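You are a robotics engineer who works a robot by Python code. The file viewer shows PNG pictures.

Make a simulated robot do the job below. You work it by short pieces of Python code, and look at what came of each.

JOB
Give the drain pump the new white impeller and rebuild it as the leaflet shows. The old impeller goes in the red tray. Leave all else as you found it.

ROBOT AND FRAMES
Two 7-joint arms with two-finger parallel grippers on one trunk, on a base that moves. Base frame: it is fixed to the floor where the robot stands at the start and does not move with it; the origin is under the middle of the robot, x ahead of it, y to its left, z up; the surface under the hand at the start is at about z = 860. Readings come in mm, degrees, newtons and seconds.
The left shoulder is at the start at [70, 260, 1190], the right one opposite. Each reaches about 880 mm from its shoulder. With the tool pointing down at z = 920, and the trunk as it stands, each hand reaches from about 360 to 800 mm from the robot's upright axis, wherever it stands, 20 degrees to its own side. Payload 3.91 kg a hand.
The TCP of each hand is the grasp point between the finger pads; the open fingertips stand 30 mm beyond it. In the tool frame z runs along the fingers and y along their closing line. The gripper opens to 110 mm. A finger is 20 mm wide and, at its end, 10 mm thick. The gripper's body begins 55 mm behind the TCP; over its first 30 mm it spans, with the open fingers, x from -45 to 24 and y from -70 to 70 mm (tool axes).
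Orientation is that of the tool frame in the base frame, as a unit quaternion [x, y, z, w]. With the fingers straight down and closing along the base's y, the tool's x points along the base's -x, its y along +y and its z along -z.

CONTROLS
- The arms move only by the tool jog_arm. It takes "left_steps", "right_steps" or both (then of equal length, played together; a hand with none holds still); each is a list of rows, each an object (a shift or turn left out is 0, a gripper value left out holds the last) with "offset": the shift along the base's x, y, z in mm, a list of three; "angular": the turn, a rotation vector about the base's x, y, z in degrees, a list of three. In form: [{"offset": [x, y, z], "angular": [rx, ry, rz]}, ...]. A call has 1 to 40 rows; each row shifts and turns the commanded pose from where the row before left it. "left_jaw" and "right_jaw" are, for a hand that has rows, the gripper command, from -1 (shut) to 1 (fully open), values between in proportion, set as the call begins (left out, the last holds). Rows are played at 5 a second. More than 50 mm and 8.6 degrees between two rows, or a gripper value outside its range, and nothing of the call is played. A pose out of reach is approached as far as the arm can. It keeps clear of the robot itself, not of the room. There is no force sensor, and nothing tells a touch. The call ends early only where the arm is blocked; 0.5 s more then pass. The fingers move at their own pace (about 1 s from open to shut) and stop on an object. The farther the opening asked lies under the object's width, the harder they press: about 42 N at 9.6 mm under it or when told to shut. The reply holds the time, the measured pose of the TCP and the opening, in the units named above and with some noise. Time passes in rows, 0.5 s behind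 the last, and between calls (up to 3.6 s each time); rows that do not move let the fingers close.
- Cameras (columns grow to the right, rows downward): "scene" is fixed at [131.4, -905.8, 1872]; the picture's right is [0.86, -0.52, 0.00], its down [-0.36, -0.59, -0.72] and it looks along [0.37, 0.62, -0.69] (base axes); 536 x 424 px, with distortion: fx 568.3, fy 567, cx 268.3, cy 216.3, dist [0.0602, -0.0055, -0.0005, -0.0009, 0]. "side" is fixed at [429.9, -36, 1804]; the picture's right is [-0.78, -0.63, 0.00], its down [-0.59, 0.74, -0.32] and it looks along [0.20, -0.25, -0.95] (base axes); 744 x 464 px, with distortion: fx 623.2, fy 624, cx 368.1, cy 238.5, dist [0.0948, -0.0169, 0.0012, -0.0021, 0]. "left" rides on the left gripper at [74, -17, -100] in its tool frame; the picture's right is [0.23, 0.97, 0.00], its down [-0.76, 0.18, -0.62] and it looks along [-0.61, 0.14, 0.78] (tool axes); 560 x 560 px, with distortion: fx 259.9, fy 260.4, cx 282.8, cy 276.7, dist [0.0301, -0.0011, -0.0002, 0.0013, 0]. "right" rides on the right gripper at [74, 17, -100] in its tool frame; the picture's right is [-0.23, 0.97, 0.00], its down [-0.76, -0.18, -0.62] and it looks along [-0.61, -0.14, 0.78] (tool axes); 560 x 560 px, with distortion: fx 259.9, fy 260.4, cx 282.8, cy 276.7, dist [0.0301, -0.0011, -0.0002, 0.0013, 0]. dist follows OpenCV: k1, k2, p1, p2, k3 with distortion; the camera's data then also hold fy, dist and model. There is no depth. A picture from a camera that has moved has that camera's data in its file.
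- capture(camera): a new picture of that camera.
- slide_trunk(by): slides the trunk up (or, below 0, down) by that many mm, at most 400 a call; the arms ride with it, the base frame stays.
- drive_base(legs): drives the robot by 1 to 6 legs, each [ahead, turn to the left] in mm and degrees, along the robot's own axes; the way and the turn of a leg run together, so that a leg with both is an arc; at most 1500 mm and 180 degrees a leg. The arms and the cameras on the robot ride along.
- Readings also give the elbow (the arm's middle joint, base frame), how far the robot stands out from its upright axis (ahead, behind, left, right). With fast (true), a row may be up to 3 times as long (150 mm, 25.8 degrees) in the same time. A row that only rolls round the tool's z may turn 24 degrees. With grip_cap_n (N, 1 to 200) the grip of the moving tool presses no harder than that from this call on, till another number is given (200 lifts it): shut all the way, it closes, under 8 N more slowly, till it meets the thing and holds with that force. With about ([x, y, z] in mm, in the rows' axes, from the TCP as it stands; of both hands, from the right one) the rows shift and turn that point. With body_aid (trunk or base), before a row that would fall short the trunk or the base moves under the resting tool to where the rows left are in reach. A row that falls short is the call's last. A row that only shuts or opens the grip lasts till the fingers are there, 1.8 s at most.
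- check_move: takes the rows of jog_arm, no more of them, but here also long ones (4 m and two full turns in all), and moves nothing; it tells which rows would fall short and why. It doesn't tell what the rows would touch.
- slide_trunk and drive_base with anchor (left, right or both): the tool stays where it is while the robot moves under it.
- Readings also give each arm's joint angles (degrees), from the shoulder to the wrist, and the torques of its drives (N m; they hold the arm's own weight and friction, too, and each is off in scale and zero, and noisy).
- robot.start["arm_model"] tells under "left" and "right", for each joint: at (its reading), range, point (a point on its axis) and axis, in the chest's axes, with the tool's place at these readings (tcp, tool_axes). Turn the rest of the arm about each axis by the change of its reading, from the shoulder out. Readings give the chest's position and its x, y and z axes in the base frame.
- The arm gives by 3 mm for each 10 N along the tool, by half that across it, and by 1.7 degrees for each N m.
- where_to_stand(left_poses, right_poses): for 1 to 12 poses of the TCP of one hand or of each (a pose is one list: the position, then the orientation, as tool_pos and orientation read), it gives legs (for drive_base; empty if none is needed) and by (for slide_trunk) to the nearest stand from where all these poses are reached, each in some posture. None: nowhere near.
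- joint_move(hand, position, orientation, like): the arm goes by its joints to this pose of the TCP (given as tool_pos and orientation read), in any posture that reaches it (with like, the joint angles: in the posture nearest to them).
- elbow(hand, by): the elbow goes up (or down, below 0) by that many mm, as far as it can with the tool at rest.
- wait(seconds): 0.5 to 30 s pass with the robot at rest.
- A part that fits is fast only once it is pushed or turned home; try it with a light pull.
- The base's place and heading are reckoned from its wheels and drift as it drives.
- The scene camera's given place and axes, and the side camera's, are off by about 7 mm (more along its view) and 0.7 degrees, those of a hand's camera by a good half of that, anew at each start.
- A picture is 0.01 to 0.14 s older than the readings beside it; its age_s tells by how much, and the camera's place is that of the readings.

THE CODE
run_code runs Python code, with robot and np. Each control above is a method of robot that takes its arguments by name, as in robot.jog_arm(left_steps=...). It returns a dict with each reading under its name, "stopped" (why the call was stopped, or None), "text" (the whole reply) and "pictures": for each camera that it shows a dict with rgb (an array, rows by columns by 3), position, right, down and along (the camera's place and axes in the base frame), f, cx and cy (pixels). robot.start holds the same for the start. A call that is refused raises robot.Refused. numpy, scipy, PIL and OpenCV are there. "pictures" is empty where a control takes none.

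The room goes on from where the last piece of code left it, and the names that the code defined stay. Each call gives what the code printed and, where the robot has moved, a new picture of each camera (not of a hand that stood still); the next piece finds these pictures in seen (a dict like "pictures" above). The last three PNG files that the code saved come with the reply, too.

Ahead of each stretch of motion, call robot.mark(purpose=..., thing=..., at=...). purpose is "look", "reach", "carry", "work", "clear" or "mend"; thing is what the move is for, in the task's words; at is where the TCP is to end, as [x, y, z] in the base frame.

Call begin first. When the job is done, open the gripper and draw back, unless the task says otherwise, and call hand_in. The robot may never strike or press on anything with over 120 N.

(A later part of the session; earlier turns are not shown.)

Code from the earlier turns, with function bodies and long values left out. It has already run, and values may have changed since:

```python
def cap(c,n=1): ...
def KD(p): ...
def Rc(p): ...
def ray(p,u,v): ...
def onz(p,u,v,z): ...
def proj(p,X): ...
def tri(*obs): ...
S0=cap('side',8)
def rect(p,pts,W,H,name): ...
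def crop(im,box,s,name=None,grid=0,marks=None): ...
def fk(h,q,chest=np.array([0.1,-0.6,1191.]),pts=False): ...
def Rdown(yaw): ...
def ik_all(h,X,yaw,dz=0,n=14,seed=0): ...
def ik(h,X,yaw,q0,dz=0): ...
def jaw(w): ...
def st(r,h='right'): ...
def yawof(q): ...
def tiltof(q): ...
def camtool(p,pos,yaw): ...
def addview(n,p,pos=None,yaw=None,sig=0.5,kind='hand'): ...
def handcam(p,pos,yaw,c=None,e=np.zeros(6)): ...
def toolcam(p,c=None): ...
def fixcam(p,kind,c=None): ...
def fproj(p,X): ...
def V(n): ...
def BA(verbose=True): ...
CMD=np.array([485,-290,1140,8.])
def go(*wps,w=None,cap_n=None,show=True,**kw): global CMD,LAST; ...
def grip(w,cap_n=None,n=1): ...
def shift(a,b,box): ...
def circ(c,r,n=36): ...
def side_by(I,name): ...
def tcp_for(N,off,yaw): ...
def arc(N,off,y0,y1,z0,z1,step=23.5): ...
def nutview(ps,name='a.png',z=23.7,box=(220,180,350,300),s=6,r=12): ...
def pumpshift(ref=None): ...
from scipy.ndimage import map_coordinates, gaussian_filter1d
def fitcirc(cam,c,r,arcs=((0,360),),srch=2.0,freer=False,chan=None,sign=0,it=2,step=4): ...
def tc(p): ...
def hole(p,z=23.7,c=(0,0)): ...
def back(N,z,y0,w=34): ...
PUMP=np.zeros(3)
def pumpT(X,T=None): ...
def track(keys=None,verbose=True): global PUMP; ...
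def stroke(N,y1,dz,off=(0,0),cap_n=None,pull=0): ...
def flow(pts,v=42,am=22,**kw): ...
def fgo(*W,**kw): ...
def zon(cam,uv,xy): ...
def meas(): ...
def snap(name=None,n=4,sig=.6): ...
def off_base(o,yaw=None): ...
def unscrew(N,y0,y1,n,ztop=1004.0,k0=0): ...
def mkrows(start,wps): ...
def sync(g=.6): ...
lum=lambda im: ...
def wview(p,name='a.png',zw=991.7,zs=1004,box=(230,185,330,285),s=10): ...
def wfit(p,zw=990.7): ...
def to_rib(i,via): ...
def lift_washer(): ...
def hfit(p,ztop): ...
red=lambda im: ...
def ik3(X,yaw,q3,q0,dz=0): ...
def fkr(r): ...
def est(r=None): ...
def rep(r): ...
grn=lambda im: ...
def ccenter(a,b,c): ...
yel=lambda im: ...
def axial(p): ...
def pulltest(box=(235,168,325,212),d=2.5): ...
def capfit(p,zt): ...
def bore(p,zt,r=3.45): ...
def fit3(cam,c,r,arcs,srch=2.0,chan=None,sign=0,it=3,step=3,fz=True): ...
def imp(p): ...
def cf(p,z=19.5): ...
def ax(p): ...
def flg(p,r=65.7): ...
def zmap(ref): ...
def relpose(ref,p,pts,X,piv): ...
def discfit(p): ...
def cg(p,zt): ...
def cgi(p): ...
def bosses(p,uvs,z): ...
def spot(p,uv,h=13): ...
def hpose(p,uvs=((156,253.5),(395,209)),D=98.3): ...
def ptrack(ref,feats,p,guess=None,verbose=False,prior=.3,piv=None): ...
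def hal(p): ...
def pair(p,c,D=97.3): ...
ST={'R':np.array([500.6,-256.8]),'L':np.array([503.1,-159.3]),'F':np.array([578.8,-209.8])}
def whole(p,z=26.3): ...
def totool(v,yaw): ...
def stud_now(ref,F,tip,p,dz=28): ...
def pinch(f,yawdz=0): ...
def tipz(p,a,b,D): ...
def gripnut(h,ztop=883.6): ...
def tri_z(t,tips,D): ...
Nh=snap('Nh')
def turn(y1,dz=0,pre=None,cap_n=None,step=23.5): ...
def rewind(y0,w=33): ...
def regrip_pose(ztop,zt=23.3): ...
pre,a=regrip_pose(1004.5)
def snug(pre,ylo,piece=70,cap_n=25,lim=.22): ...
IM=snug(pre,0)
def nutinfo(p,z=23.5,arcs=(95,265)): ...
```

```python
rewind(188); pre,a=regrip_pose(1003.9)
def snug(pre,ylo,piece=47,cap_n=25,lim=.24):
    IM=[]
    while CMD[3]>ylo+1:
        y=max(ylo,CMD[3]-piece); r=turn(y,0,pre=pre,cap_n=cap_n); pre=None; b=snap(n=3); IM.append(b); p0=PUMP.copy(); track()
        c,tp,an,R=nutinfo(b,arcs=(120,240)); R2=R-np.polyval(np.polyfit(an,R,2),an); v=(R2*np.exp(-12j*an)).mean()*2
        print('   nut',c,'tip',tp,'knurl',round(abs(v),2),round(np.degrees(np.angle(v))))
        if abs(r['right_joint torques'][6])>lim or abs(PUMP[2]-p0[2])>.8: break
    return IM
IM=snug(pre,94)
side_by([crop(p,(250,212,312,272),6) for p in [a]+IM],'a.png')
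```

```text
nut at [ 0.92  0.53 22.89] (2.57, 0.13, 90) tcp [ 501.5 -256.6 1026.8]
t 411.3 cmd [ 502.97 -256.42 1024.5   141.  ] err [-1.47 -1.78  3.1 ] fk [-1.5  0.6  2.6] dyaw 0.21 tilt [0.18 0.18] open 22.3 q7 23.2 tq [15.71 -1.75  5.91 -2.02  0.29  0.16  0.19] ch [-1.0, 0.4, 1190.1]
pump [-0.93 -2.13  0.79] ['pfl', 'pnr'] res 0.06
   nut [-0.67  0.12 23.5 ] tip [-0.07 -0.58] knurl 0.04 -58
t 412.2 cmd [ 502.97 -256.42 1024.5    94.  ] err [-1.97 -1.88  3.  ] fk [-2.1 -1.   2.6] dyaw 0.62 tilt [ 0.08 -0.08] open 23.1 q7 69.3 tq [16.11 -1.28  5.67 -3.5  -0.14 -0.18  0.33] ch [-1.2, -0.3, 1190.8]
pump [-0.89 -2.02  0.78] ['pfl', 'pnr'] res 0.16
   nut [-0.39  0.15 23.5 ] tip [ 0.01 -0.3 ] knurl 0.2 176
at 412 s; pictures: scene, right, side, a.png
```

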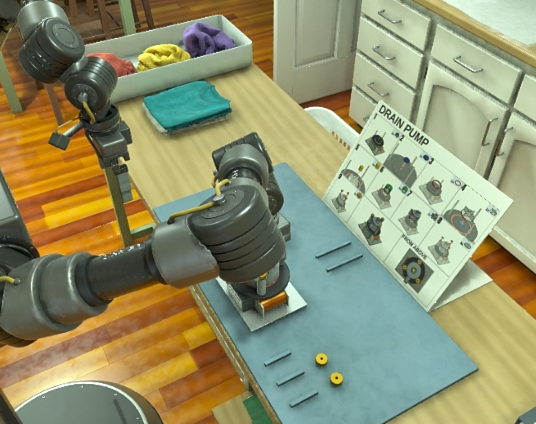

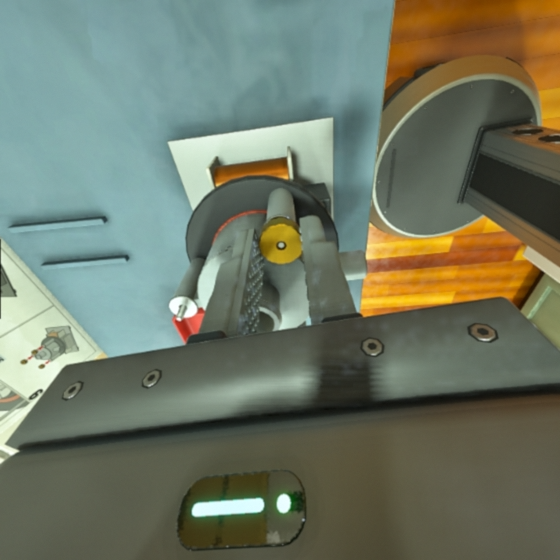

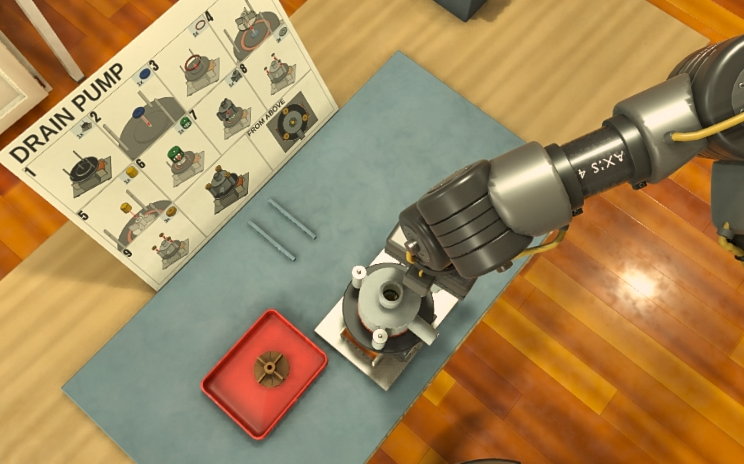

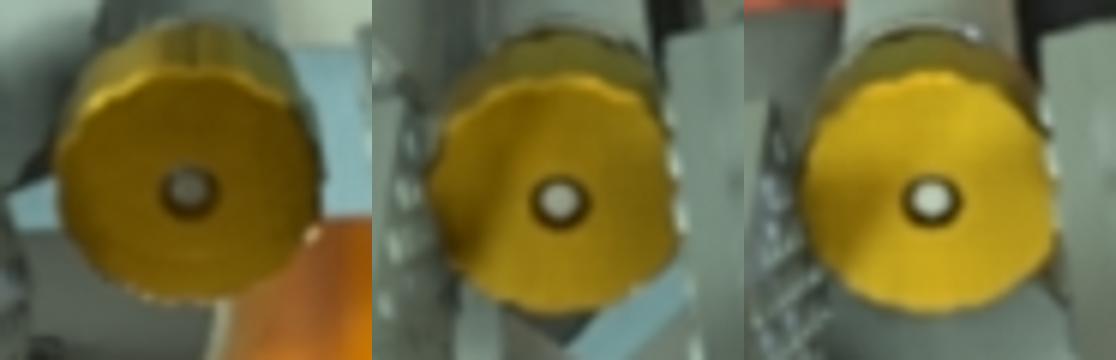

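```python
robot.mark(purpose='clear',thing='first thumb nut',at=[*ST['R'],1050])
r=go(tuple(CMD),w=36,cap_n=200); Nj=snap('Nj',3); print(nutinfo(Nj)[:2])
go(*flow([(CMD[0],CMD[1],1042,96),(CMD[0]+3,CMD[1]-14,1052,102)],v=42,am=8.3)[:-1],show=False)
robot.mark(purpose='reach',thing='second thumb nut',at=[539.6,-426.4,907])
W=flow([(520,-335,1040,135),(537,-410,975,171),(541,-425.5,945,180),(541,-425.5,918,180)],v=42,am=8.3)
r=go(*W); Nk=snap('Nk'); h=hole(Nk,Nk['tcp'][2]-883.6); print(Nk['tcp'],h)
assert h[2]<.2 and np.linalg.norm(h[0][:2])<4
d=off_base(.8*(h[0][:2]-[.1,.15]))
r=go((CMD[0]+d[0],CMD[1]+d[1],CMD[2]+23.8-h[0][2],180,16)); Nl=snap('Nl'); h=hole(Nl,Nl['tcp'][2]-883.6); print(Nl['tcp'],h)
```

```text
t 413.0 cmd [ 502.97 -256.42 1024.5    94.  ] err [-1.77 -2.08  2.9 ] fk [-2.3 -0.9  1.8] dyaw 0.13 tilt [ 0.08 -0.08] open 36.4 q7 69.7 tq [16.   -1.65  6.54 -2.29  0.03 -0.08  0.02] ch [-1.1, -0.2, 1190.8]
(array([-0.68,  0.42, 23.5 ]), array([-0.06, -0.24]))
t 416.9 cmd [ 540.97 -425.52  918.    180.  ] err [-0.97 -1.08  2.2 ] fk [-1.8 -1.4  2.5] dyaw 0.11 tilt [ 0.11 -0.11] open 36.4 q7 -48.1 tq [17.03 -2.56  6.17 -1.77  0.11 -0.14  0.01] ch [-1.1, -0.1, 1190.8]
[ 539.68 -426.82  920.27] (array([ 0.04, -2.5 , 36.67]), 2.76, 0.02, 90)
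t 417.6 cmd [ 540.97 -423.42  905.1   180.  ] err [-0.07 -1.78  1.5 ] fk [-0.8 -1.1  3.1] dyaw 0.00 tilt [ 0.11 -0.11] open 36.4 q7 -47.7 tq [16.8  -2.72  6.28 -0.64  0.08 -0.13  0.01] ch [-0.8, -0.3, 1190.8]
[ 540.71 -424.91  907.56] (array([ 0.49,  0.19, 23.96]), 2.86, 0.02, 90)
at 418 s; pictures: scene, right, side
```

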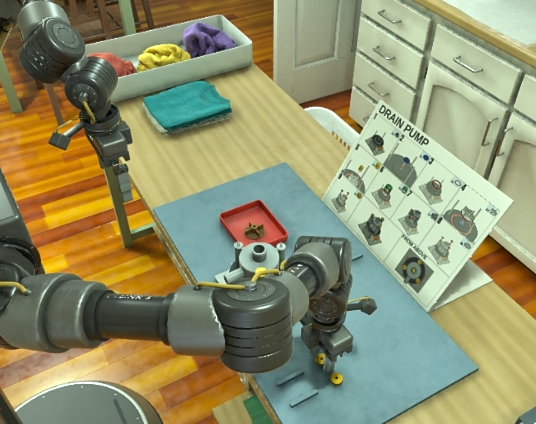

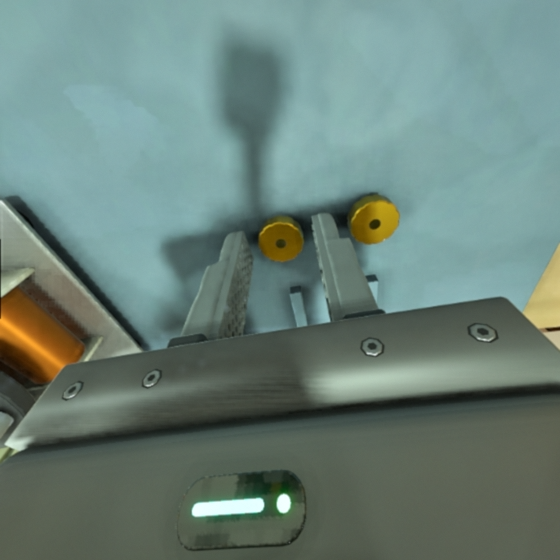

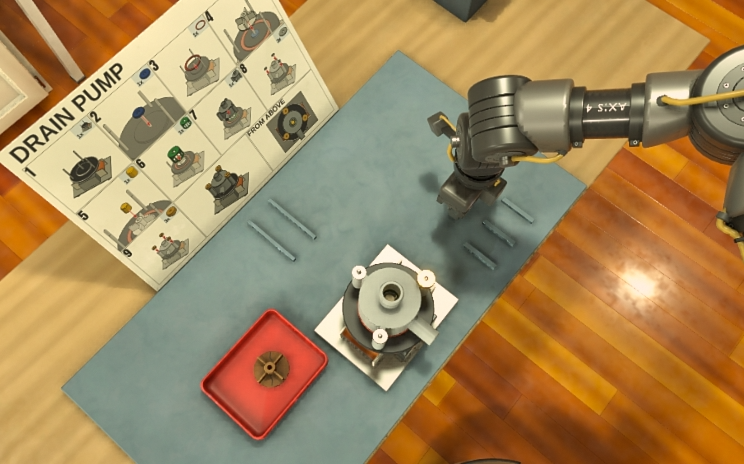

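```python
S1=cap('side',6); Sc1=cap('scene',6)
side_by([crop(p,(325,240,465,380),5,grid=10) for p in (S1,S0)],'a.png')
side_by([crop(p,(205,225,315,335),6.5,grid=10) for p in (Sc1,robot.start['pictures']['scene'])],'b.png')
side_by([crop(p,(140,140,400,340),2.8) for p in (IM[0],Nj)],'c.png')
```

```text
at 418 s; pictures: a.png, b.png, c.png
```

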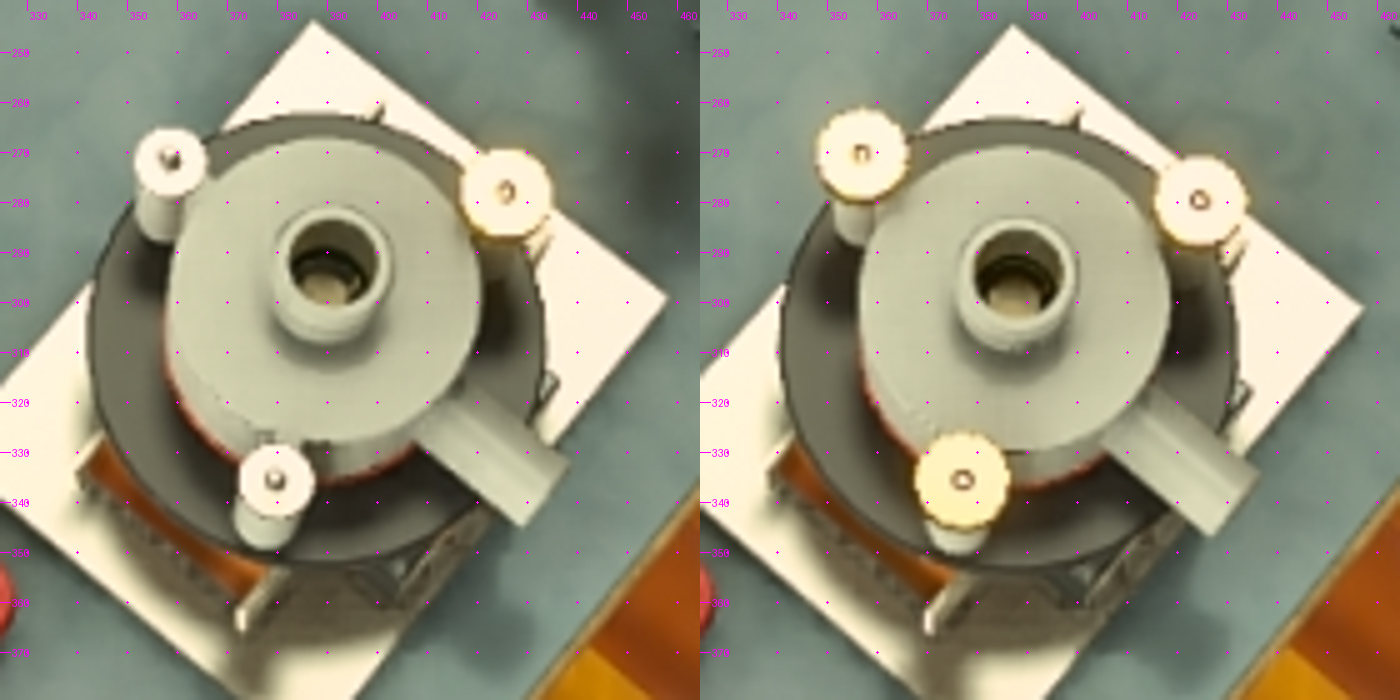

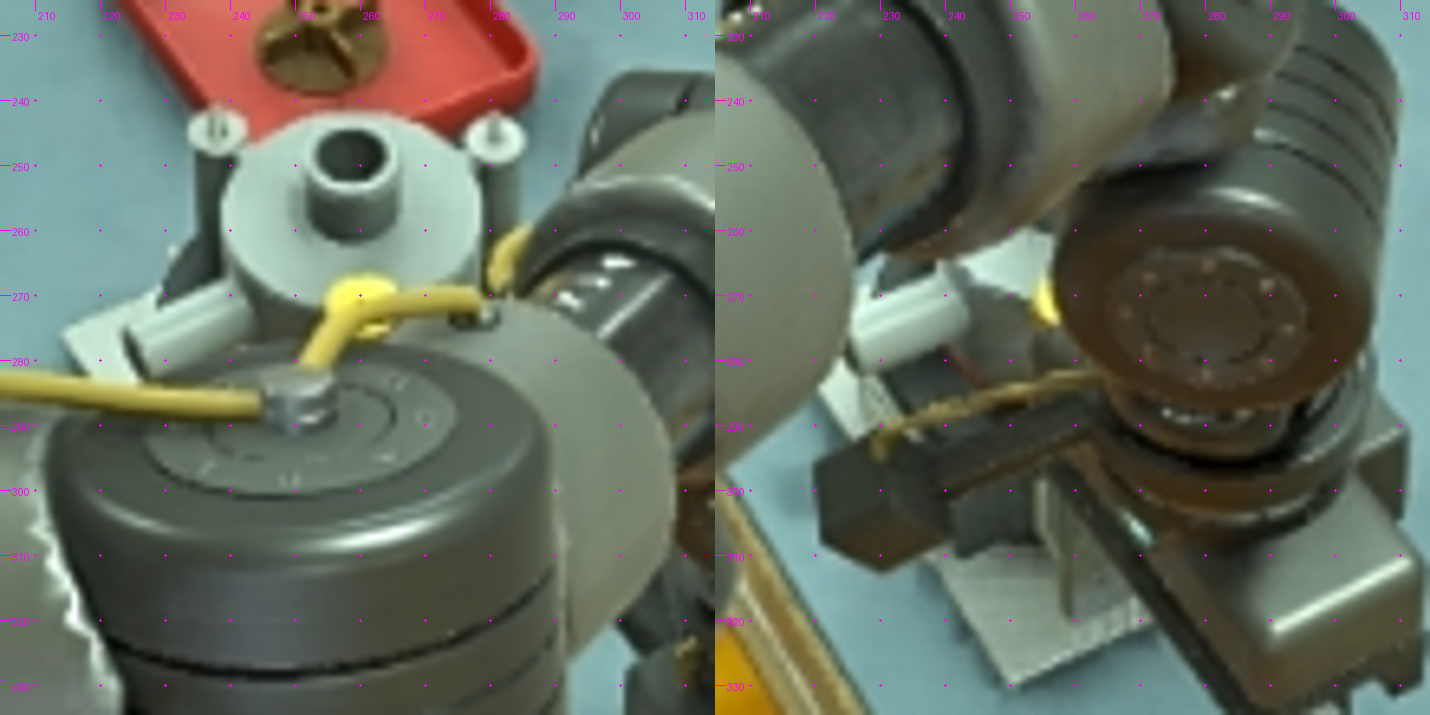

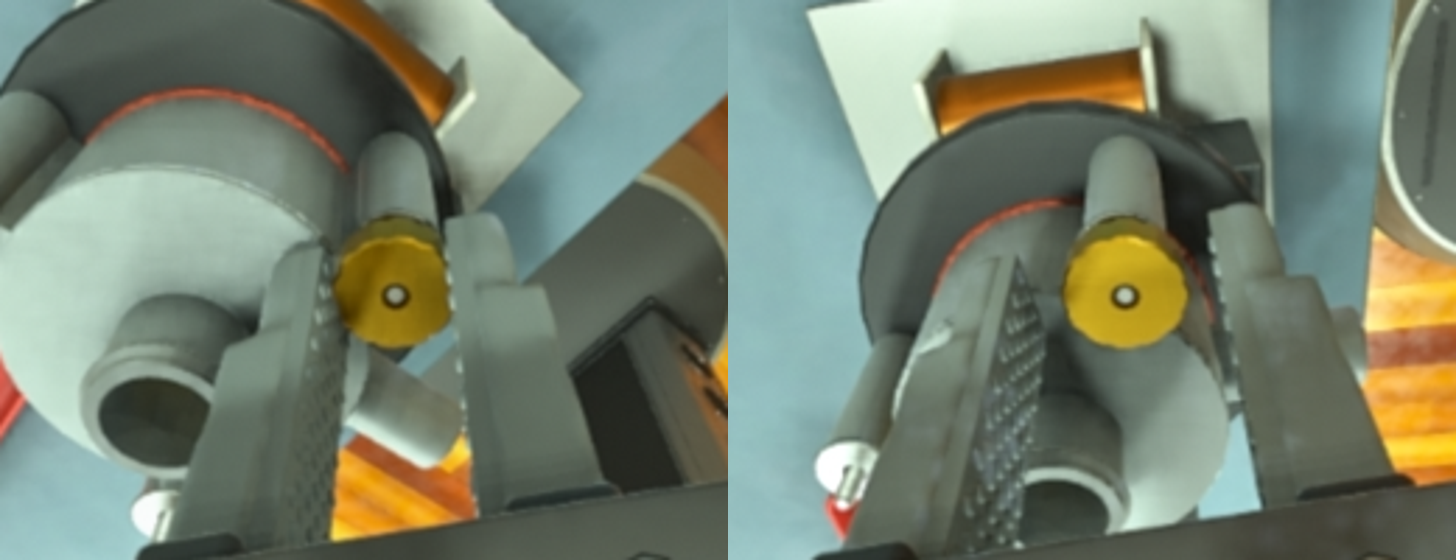

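```python
r=go(tuple(CMD),w=0,cap_n=25); assert 21<r['right_opening']<26
Nm=snap('Nm'); zn=(Nm['tcp'][2]+Nl['tcp'][2])/2-883.6; hn=hole(Nm,zn)[0]; print(hn)
robot.mark(purpose='carry',thing='second thumb nut',at=[*ST['L'],1031])
S_=ST['L']+[1,0]
W=flow([(CMD[0],CMD[1],940,183),(535,-385,1025,215),(518,-280,1076,275),(506,-180,1078,330),(*S_,1070,341)],v=40,am=22)
r=fgo(*W); Nn=snap('Nn'); print(Nn['tcp'],hole(Nn,hn[2]))
crop(Nn,(60,60,420,360),3.4,'a.png',grid=20)
crop(Nn,(255,180,309,270),11,'b.png',grid=5)
```

```text
t 418.5 cmd [ 540.97 -423.42  905.1   180.  ] err [ 0.63 -1.28  2.8 ] fk [-0.7 -2.   3.4] dyaw 0.00 tilt [ 0.11 -0.11] open 22.8 q7 -47.9 tq [16.8  -2.88  6.16 -1.43 -0.05 -0.08  0.05] ch [-1.0, -0.3, 1190.8]
[ 0.45  0.22 24.3 ]
t 421.2 cmd [ 504.07 -159.32 1070.    341.  ] err [-1.57 -1.58  3.6 ] fk [-1.7 -1.7  4. ] dyaw 0.11 tilt [-0.11  0.02] open 22.6 q7 -166.3 tq [16.54  0.15  5.04 -4.1   0.14 -0.02  0.03] ch [-1.1, -0.5, 1191.0]
[ 502.91 -161.42 1073.95] (array([ 0.59,  0.24, 24.3 ]), 2.54, 0.03, 90)
at 421 s; pictures: scene, right, side, a.png, b.png
```

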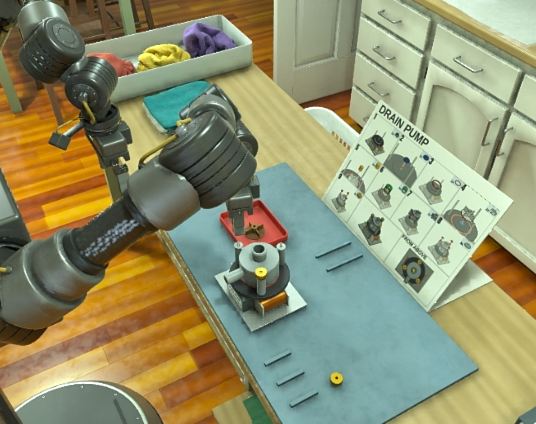

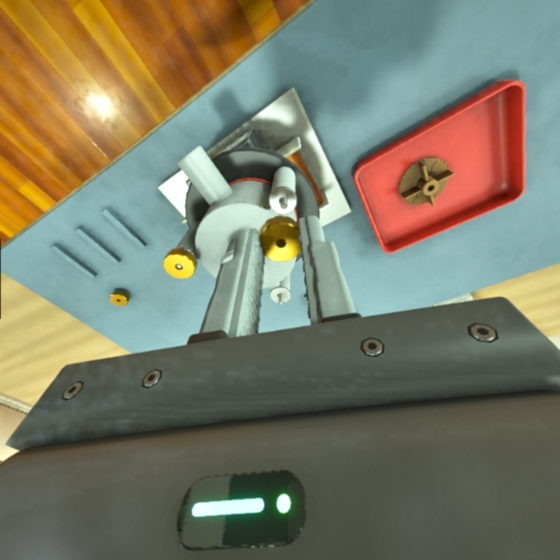

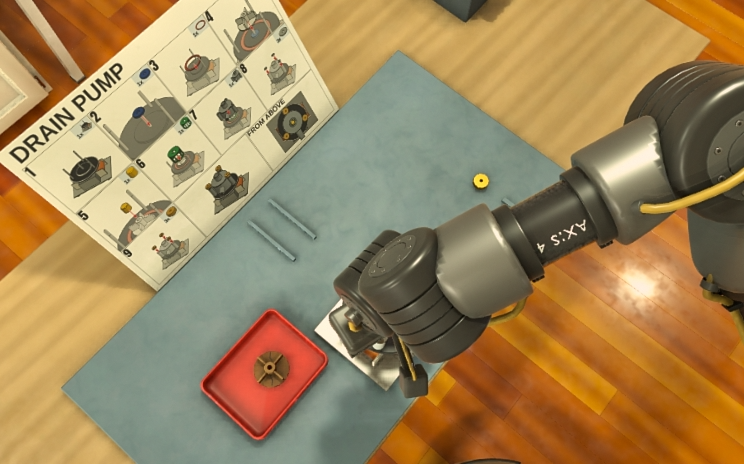

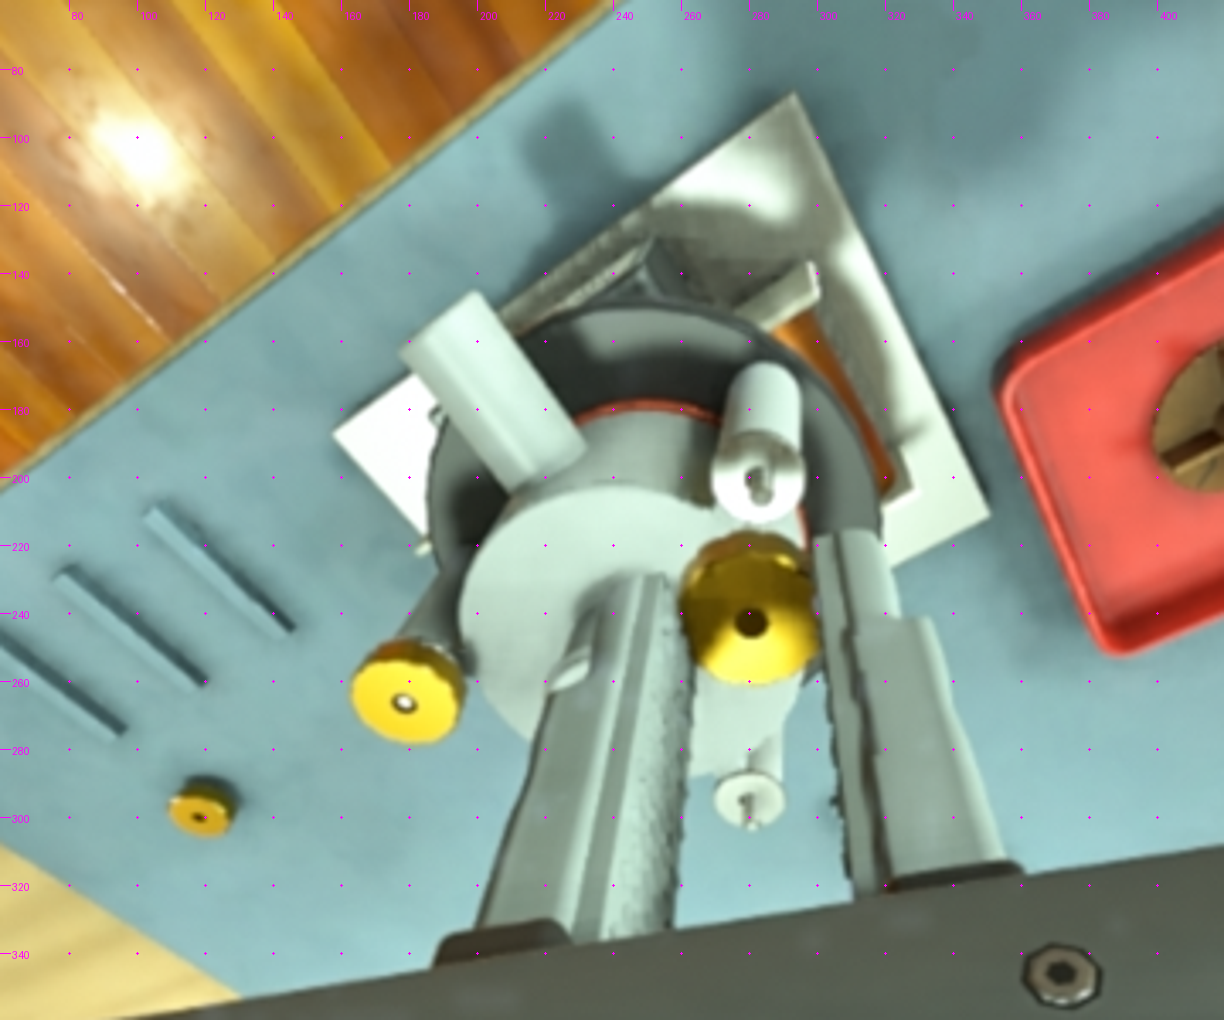

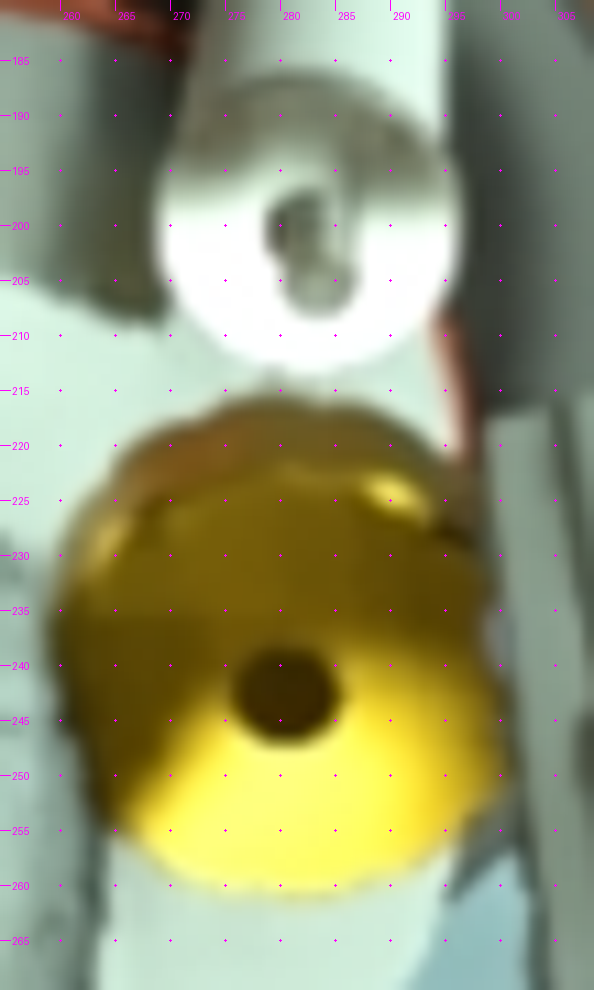

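```python
t=tc(Nn); tips=[(283.4,205.4),(178.7,266.3),(280.7,302)]
z,res=tri_z(t,tips,(97.3,90.6,91.0)); print(z,res,Nn['tcp'][2]-1003.3); z=(z+Nn['tcp'][2]-1003.3)/2
tipN=onz(t,*tips[0],z); hn=hole(Nn,24.1)[0]; print(tipN,hn)
FNL=[((178.7,266.3),1003.5,7),((280.3,295),993,7),((158.5,187),874,5),((293,88),874,5),((350,211),874,5),((199,146),957,5),((178,163.5),957,5),((298,137.5),915,4),((328,204),915,4),((183,220.5),915,4),((284,167),940,6),((282,200),993,6),((232,191),965,5),((118.5,299),884,7),((431,187),895,7)]
d=off_base(.6*(tipN[:2]-hn[:2])); dz=hn[2]+12.5+4.5-tipN[2]
r=go((CMD[0]+d[0],CMD[1]+d[1],CMD[2]+dz,341,10)); No=snap('No'); s=stud_now(Nn,FNL,tipN,No,37); need=s[:2]-hn[:2]; print('need',need,'gap',s[2]-hn[2]-12.5)
assert np.linalg.norm(need)<4
d=off_base(.65*need)
r=go((CMD[0]+d[0],CMD[1]+d[1],CMD[2]-(s[2]-hn[2]-12.5)+1.7,341)); Np=snap('Np'); s=stud_now(Nn,FNL,tipN,Np,37); need=s[:2]-hn[:2]; print('need',need,'gap',s[2]-hn[2]-12.5)
crop(Np,(245,185,317,275),10,'b.png',grid=5,marks=fproj(tc(Np),np.r_[circ(s,2.25,16),circ(s+[0,0,9],10,30)]))
```

```text
70.03206291574274 [ 0.62 -0.13 -0.55] 70.65149437825153
[ 1.92  2.32 70.34] [ 0.71  0.27 24.1 ]
t 422.3 cmd [ 503.77 -157.92 1040.8   341.  ] err [-0.57 -1.68  2.  ] fk [-0.9 -1.5  2.6] dyaw 0.11 tilt [-0.11  0.02] open 22.6 q7 -165.1 tq [16.93  0.29  5.57 -3.76  0.11 -0.04  0.03] ch [-0.9, -0.2, 1191.0]
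stud in tool [ 1.09  0.73 39.63] (array([ -0.27,   1.77, -30.71,   0.05,   0.07,  -0.03]), 14, np.float64(0.1))
need [0.38 0.46] gap 3.031778646997111
t 422.8 cmd [ 503.67 -157.52 1039.5   341.  ] err [-1.77 -1.68  1.7 ] fk [-1.7 -1.4  3.1] dyaw 0.11 tilt [-0.11  0.02] open 22.6 q7 -164.9 tq [16.37  0.19  6.08 -3.29  0.07 -0.09  0.05] ch [-1.0, -0.2, 1191.0]
stud in tool [ 0.64  0.74 38.75] (array([ -0.7 ,   1.91, -31.59,   0.05,  -0.05,  -0.02]), 14, np.float64(0.14))
need [-0.07  0.47] gap 2.1517786469971085
at 423 s; pictures: scene, right, side, b.png
```

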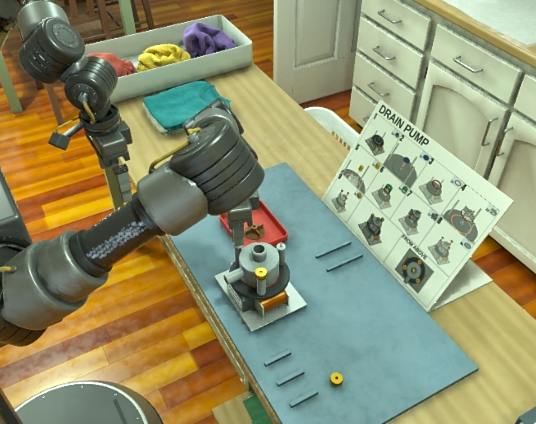

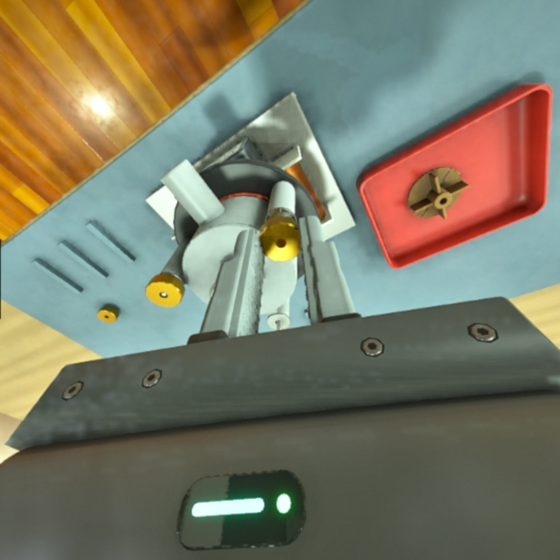

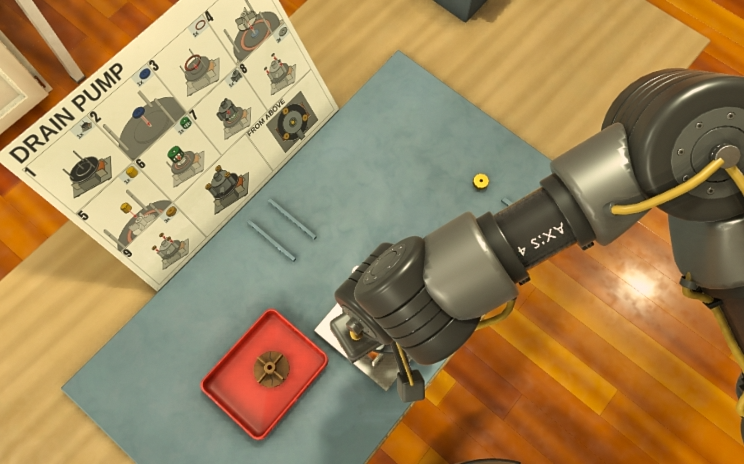

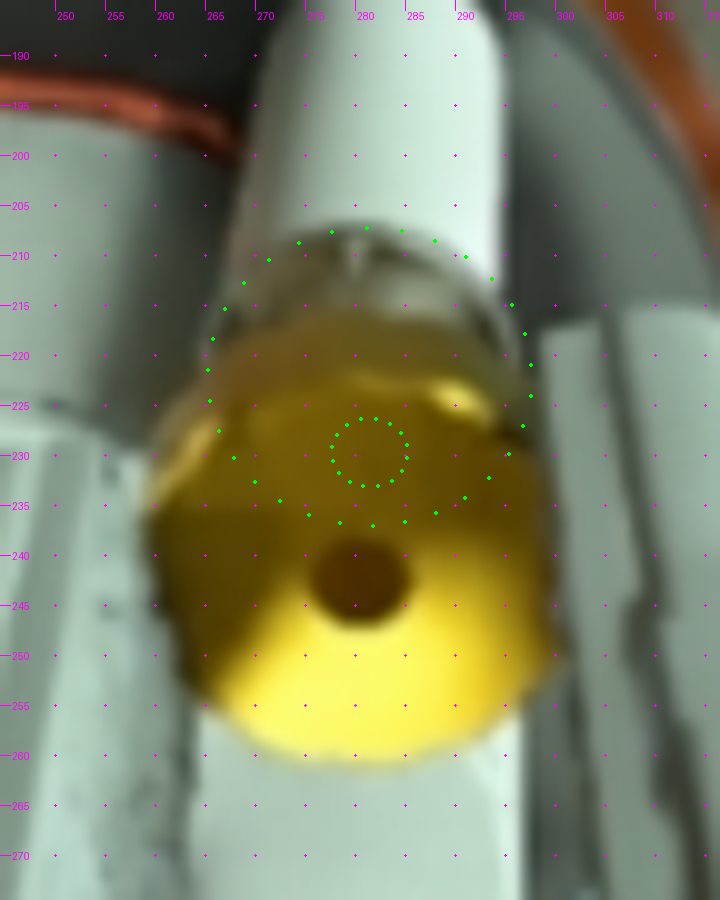

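```python
d=off_base((0,0.35))
r=go((CMD[0]+d[0],CMD[1]+d[1],CMD[2]-1,341),(CMD[0]+d[0],CMD[1]+d[1],CMD[2]-6,341,2.5)); Nq=snap('Nq'); s=stud_now(Nn,FNL,tipN,Nq,37); need=s[:2]-hn[:2]; gap=s[2]-hn[2]-12.5; print('need',need,'gap',gap)
if gap<-2.5:
    d=off_base(.4*need)
    r=go((CMD[0]+d[0],CMD[1]+d[1],CMD[2]-(gap+10.2),341,2.3)); Nr=snap('Nr'); s=stud_now(Nn,FNL,tipN,Nr,37); need=s[:2]-hn[:2]; gap=s[2]-hn[2]-12.5; print('need',need,'gap',gap)
    side_by([crop(p,(245,195,317,275),9,grid=10) for p in (Nr,Nh)],'a.png')
```

```text
t 423.8 cmd [ 503.77 -157.22 1033.5   341.  ] err [-0.67 -0.18  1.8 ] fk [-1.9 -0.3  2.2] dyaw 0.11 tilt [0. 0.] open 22.6 q7 -164.6 tq [16.48 -0.2   5.56 -3.03  0.1  -0.1   0.08] ch [-0.9, -0.2, 1191.0]
stud in tool [ 0.56 -0.42 31.91] (array([ -0.4 ,   3.03, -38.43,   0.04,  -0.04,  -0.04]), 13, np.float64(0.2))
need [-0.15 -0.69] gap -4.688221353002888
t 425.2 cmd [ 503.77 -157.52 1028.    341.  ] err [-1.17 -1.38  4.4 ] fk [-2.4 -0.5  3.9] dyaw 0.11 tilt [-0.13 -0.09] open 22.6 q7 -164.5 tq [15.62  0.17  4.99 -3.23  0.39 -0.15  0.02] ch [-0.9, -0.5, 1191.0]
stud in tool [ 0.74  0.32 28.45] (array([ -0.47,   2.27, -41.89,  -0.04,  -0.02,  -0.08]), 13, np.float64(0.2))
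need [0.03 0.05] gap -8.148221353002889
at 425 s; pictures: scene, right, side, a.png
```

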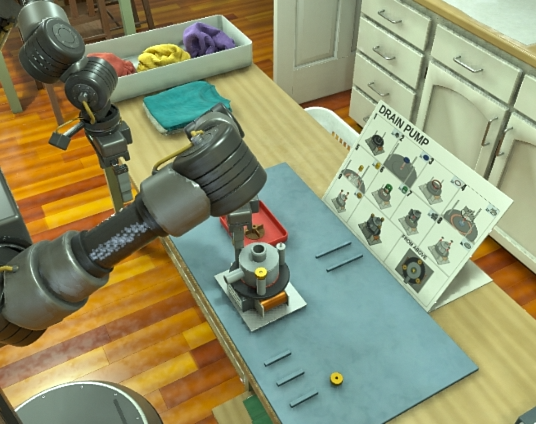

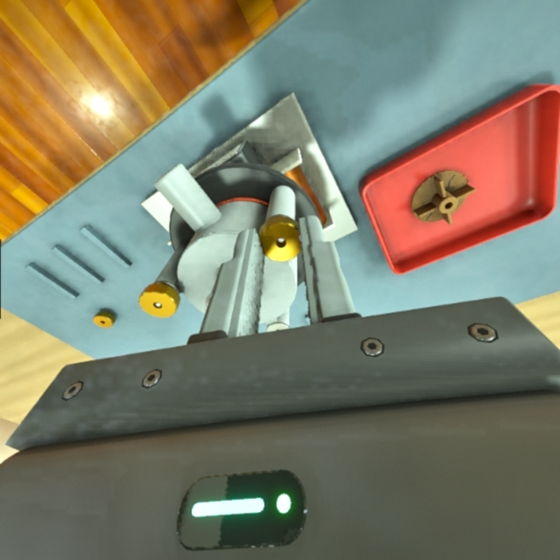

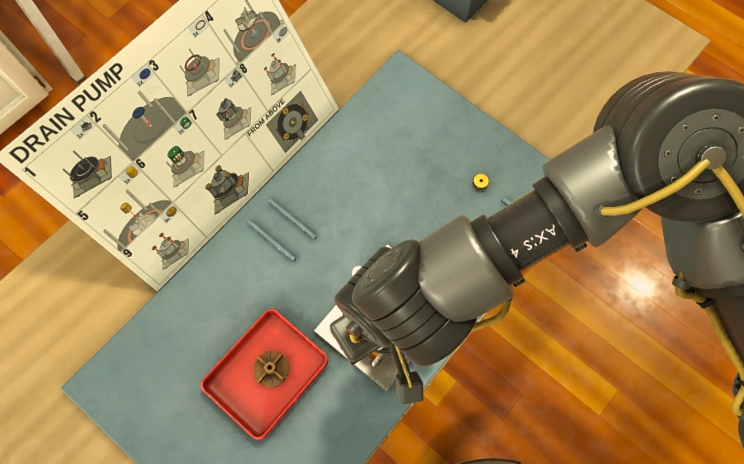

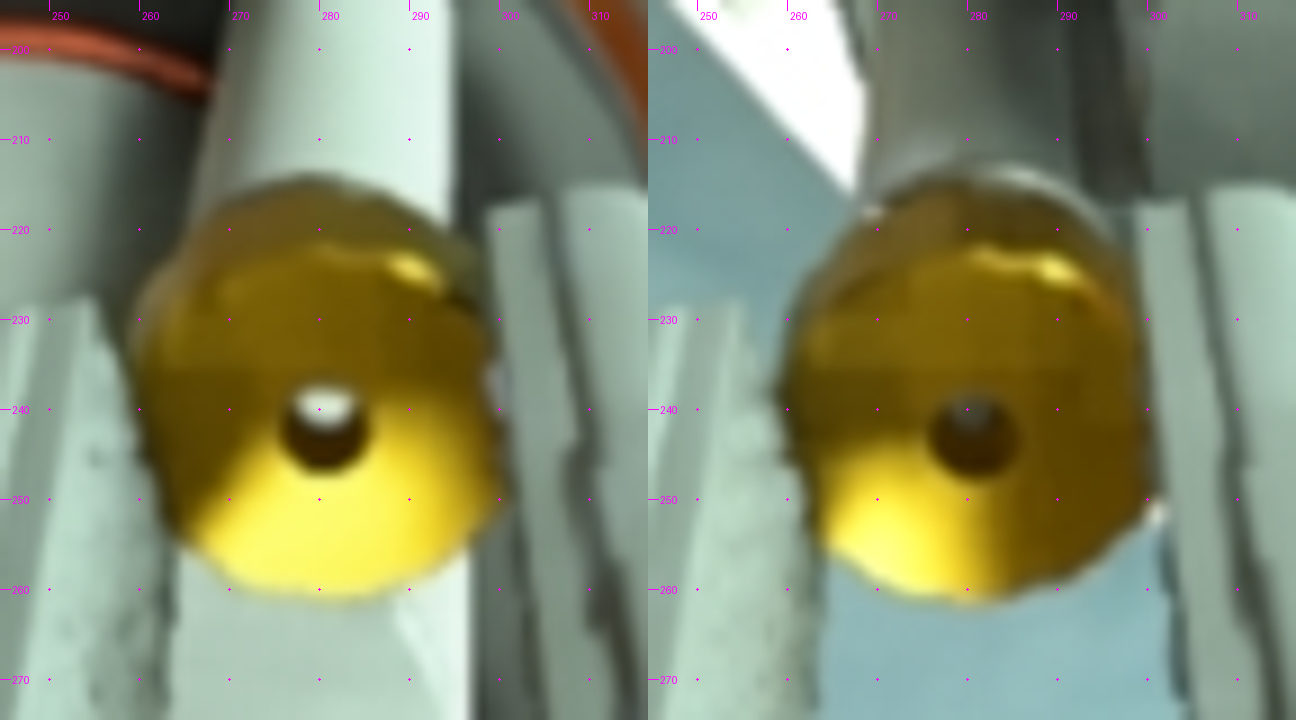

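```python
robot.mark(purpose='work',thing='second thumb nut',at=[*ST['L'],1031])
r=turn(174,0); Ns=snap('Ns',3); print(nutinfo(Ns)[:2])
if abs(r['right_joint torques'][6])<.18:
    r=turn(7,0); Nt=snap('Nt',3); print(nutinfo(Nt)[:2]); track()
    side_by([crop(p,(245,195,317,275),6,grid=10) for p in (Nr,Ns,Nt)],'a.png')
```

```text
t 427.3 cmd [ 503.77 -157.52 1028.    174.  ] err [-0.27 -1.88  3.2 ] fk [-0.9 -0.8  4.6] dyaw -0.07 tilt [ 0.11 -0.01] open 22.6 q7 0.9 tq [15.24 -0.46  5.79 -1.44  0.48  0.18 -0.03] ch [-0.1, 0.1, 1190.5]
(array([ 0.89,  0.34, 23.5 ]), array([ 0.48, -0.92]))
t 429.4 cmd [ 503.77 -157.52 1028.      7.  ] err [-1.17 -0.98  2.4 ] fk [-3.  -1.3  2.9] dyaw 0.11 tilt [-0.21 -0.36] open 22.6 q7 166.8 tq [15.4   0.23  6.25 -2.45  0.13 -0.09  0.12] ch [-2.4, -0.3, 1189.7]
(array([ 0.88,  0.38, 23.5 ]), array([ 0.2 , -2.02]))
pump not tracked ['pfl']
at 429 s; pictures: scene, right, side, a.png
```

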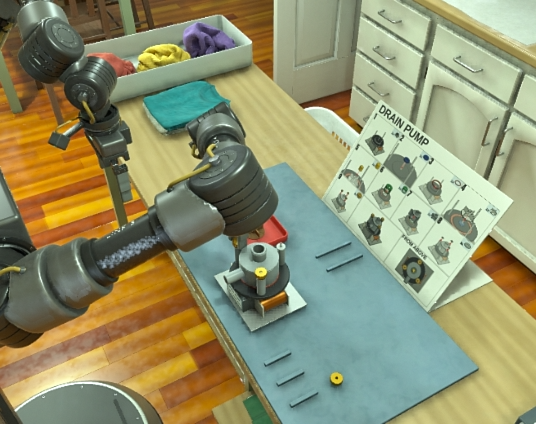

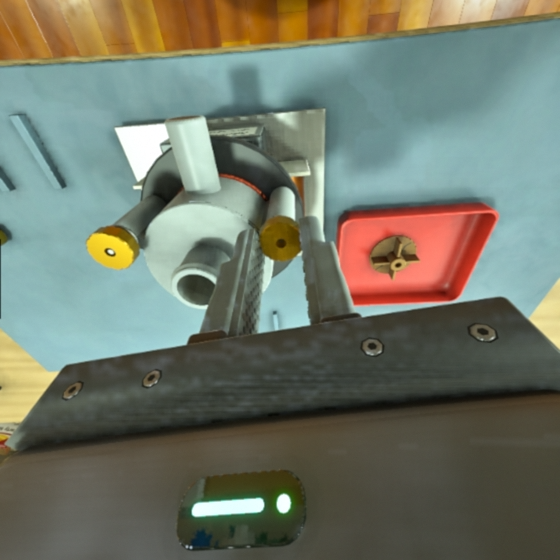

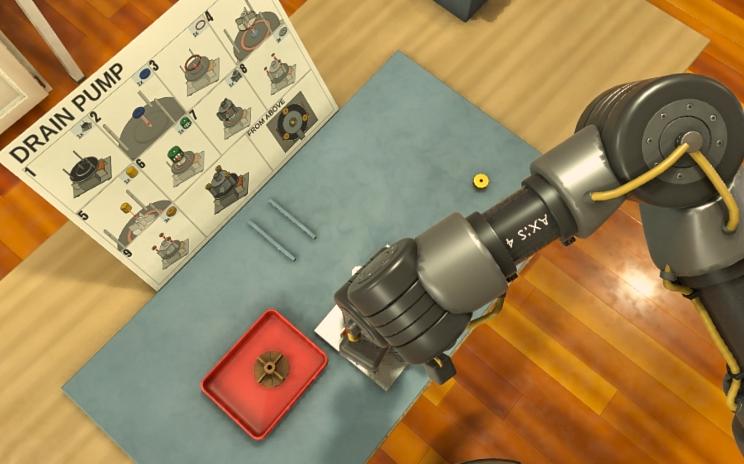

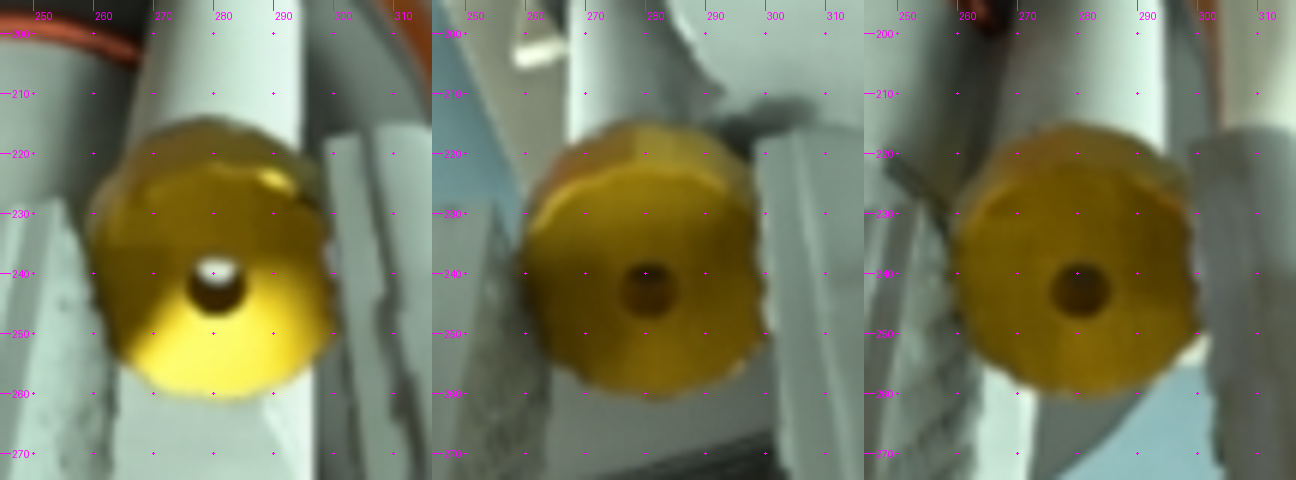

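```python
robot.mark(purpose='mend',thing='first thumb nut',at=[*ST['R'],1027])
go(tuple(CMD),w=36,cap_n=200,show=False)
W=flow([(CMD[0],CMD[1],1045,7),(503,-175,1054,6),(502.5,-240,1054,3),(502.5,-256.2,1044,2),(502.5,-256.2,1025,2)],v=36,am=8.3)
r=go(*W); pre,a=regrip_pose(1003.7); print(pre,nutinfo(a)[:2]); NR0=snap('NR0')
side_by([crop(p,(200,50,500,330),2.5,grid=20) for p in (a,Ni)],'b.png')
```

```text
t 431.4 cmd [ 502.47 -256.22 1025.      2.  ] err [-0.87  0.62 -0.4 ] fk [-1.9 -0.2  1.7] dyaw 0.41 tilt [-0.11 -0.  ] open 36.7 q7 161.6 tq [15.86 -2.42  6.04 -2.74  0.02 -0.16  0.08] ch [-0.8, -0.3, 1189.0]
  nut at [ 0.81  0.23 22.25] (2.55, 0.09, 90) tcp [ 501.2 -256.2 1026. ]
(np.float64(501.9800252626624), np.float64(-256.2211016187071), np.float64(1025.6272840661645)) (array([ 0.07,  0.04, 23.5 ]), array([ 0.14, -0.22]))
at 431 s; pictures: scene, right, side, b.png
```

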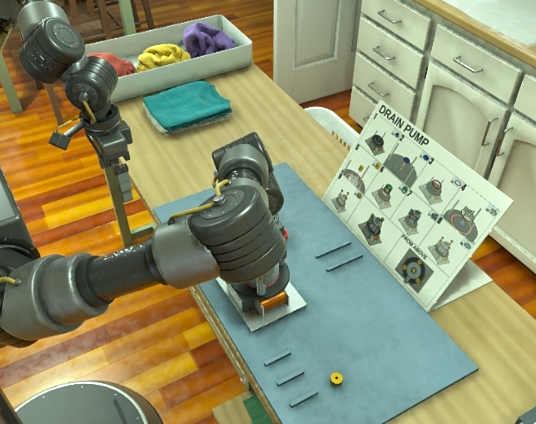

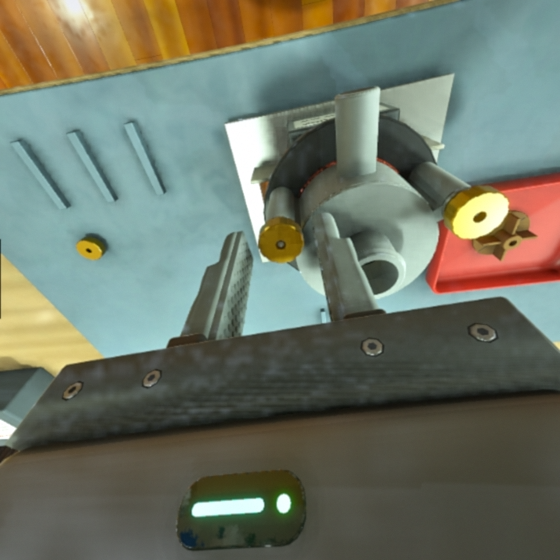

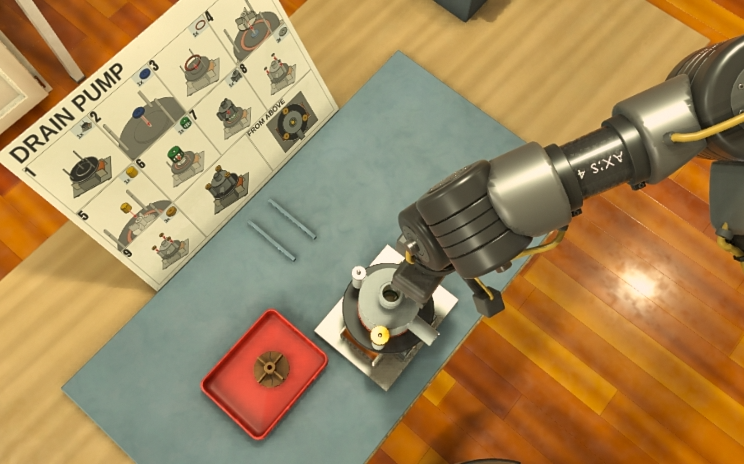

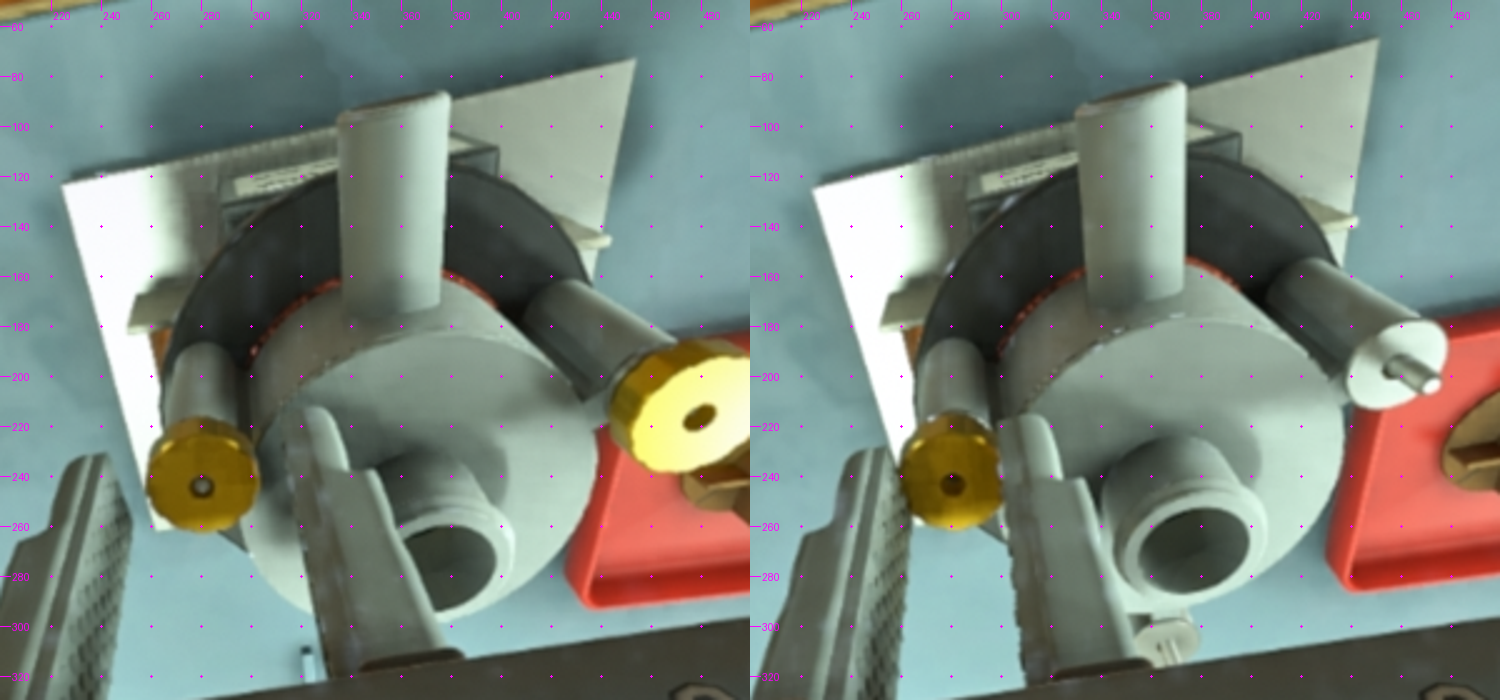

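```python
pre=(CMD[0]-.3,CMD[1],CMD[2]+.7)
r=turn(333,.7,pre=pre,cap_n=35); b=snap(n=4); print(nutinfo(b)[:2]); track()
S1=cap('side',6)
side_by([crop(p,(325,240,465,380),5,grid=10) for p in (S1,S0)],'a.png')
side_by([crop(p,(200,40,500,320),2.5,grid=20) for p in (b,Nh)],'b.png')
```

```text
t 436.5 cmd [ 502.17 -256.22 1026.4   333.  ] err [-0.37  0.02  0.4 ] fk [-0.9  0.1  0.1] dyaw 0.04 tilt [ 0.11 -0.03] open 22.6 q7 -167.7 tq [18.38 -1.48  6.79 -3.81 -0.27 -0.14 -0.02] ch [-0.7, -0.1, 1189.9]
(array([ 0.9 ,  0.22, 23.5 ]), array([-0.13, -0.96]))
pump not tracked ['pfl']
at 437 s; pictures: scene, right, side, a.png, b.png
```

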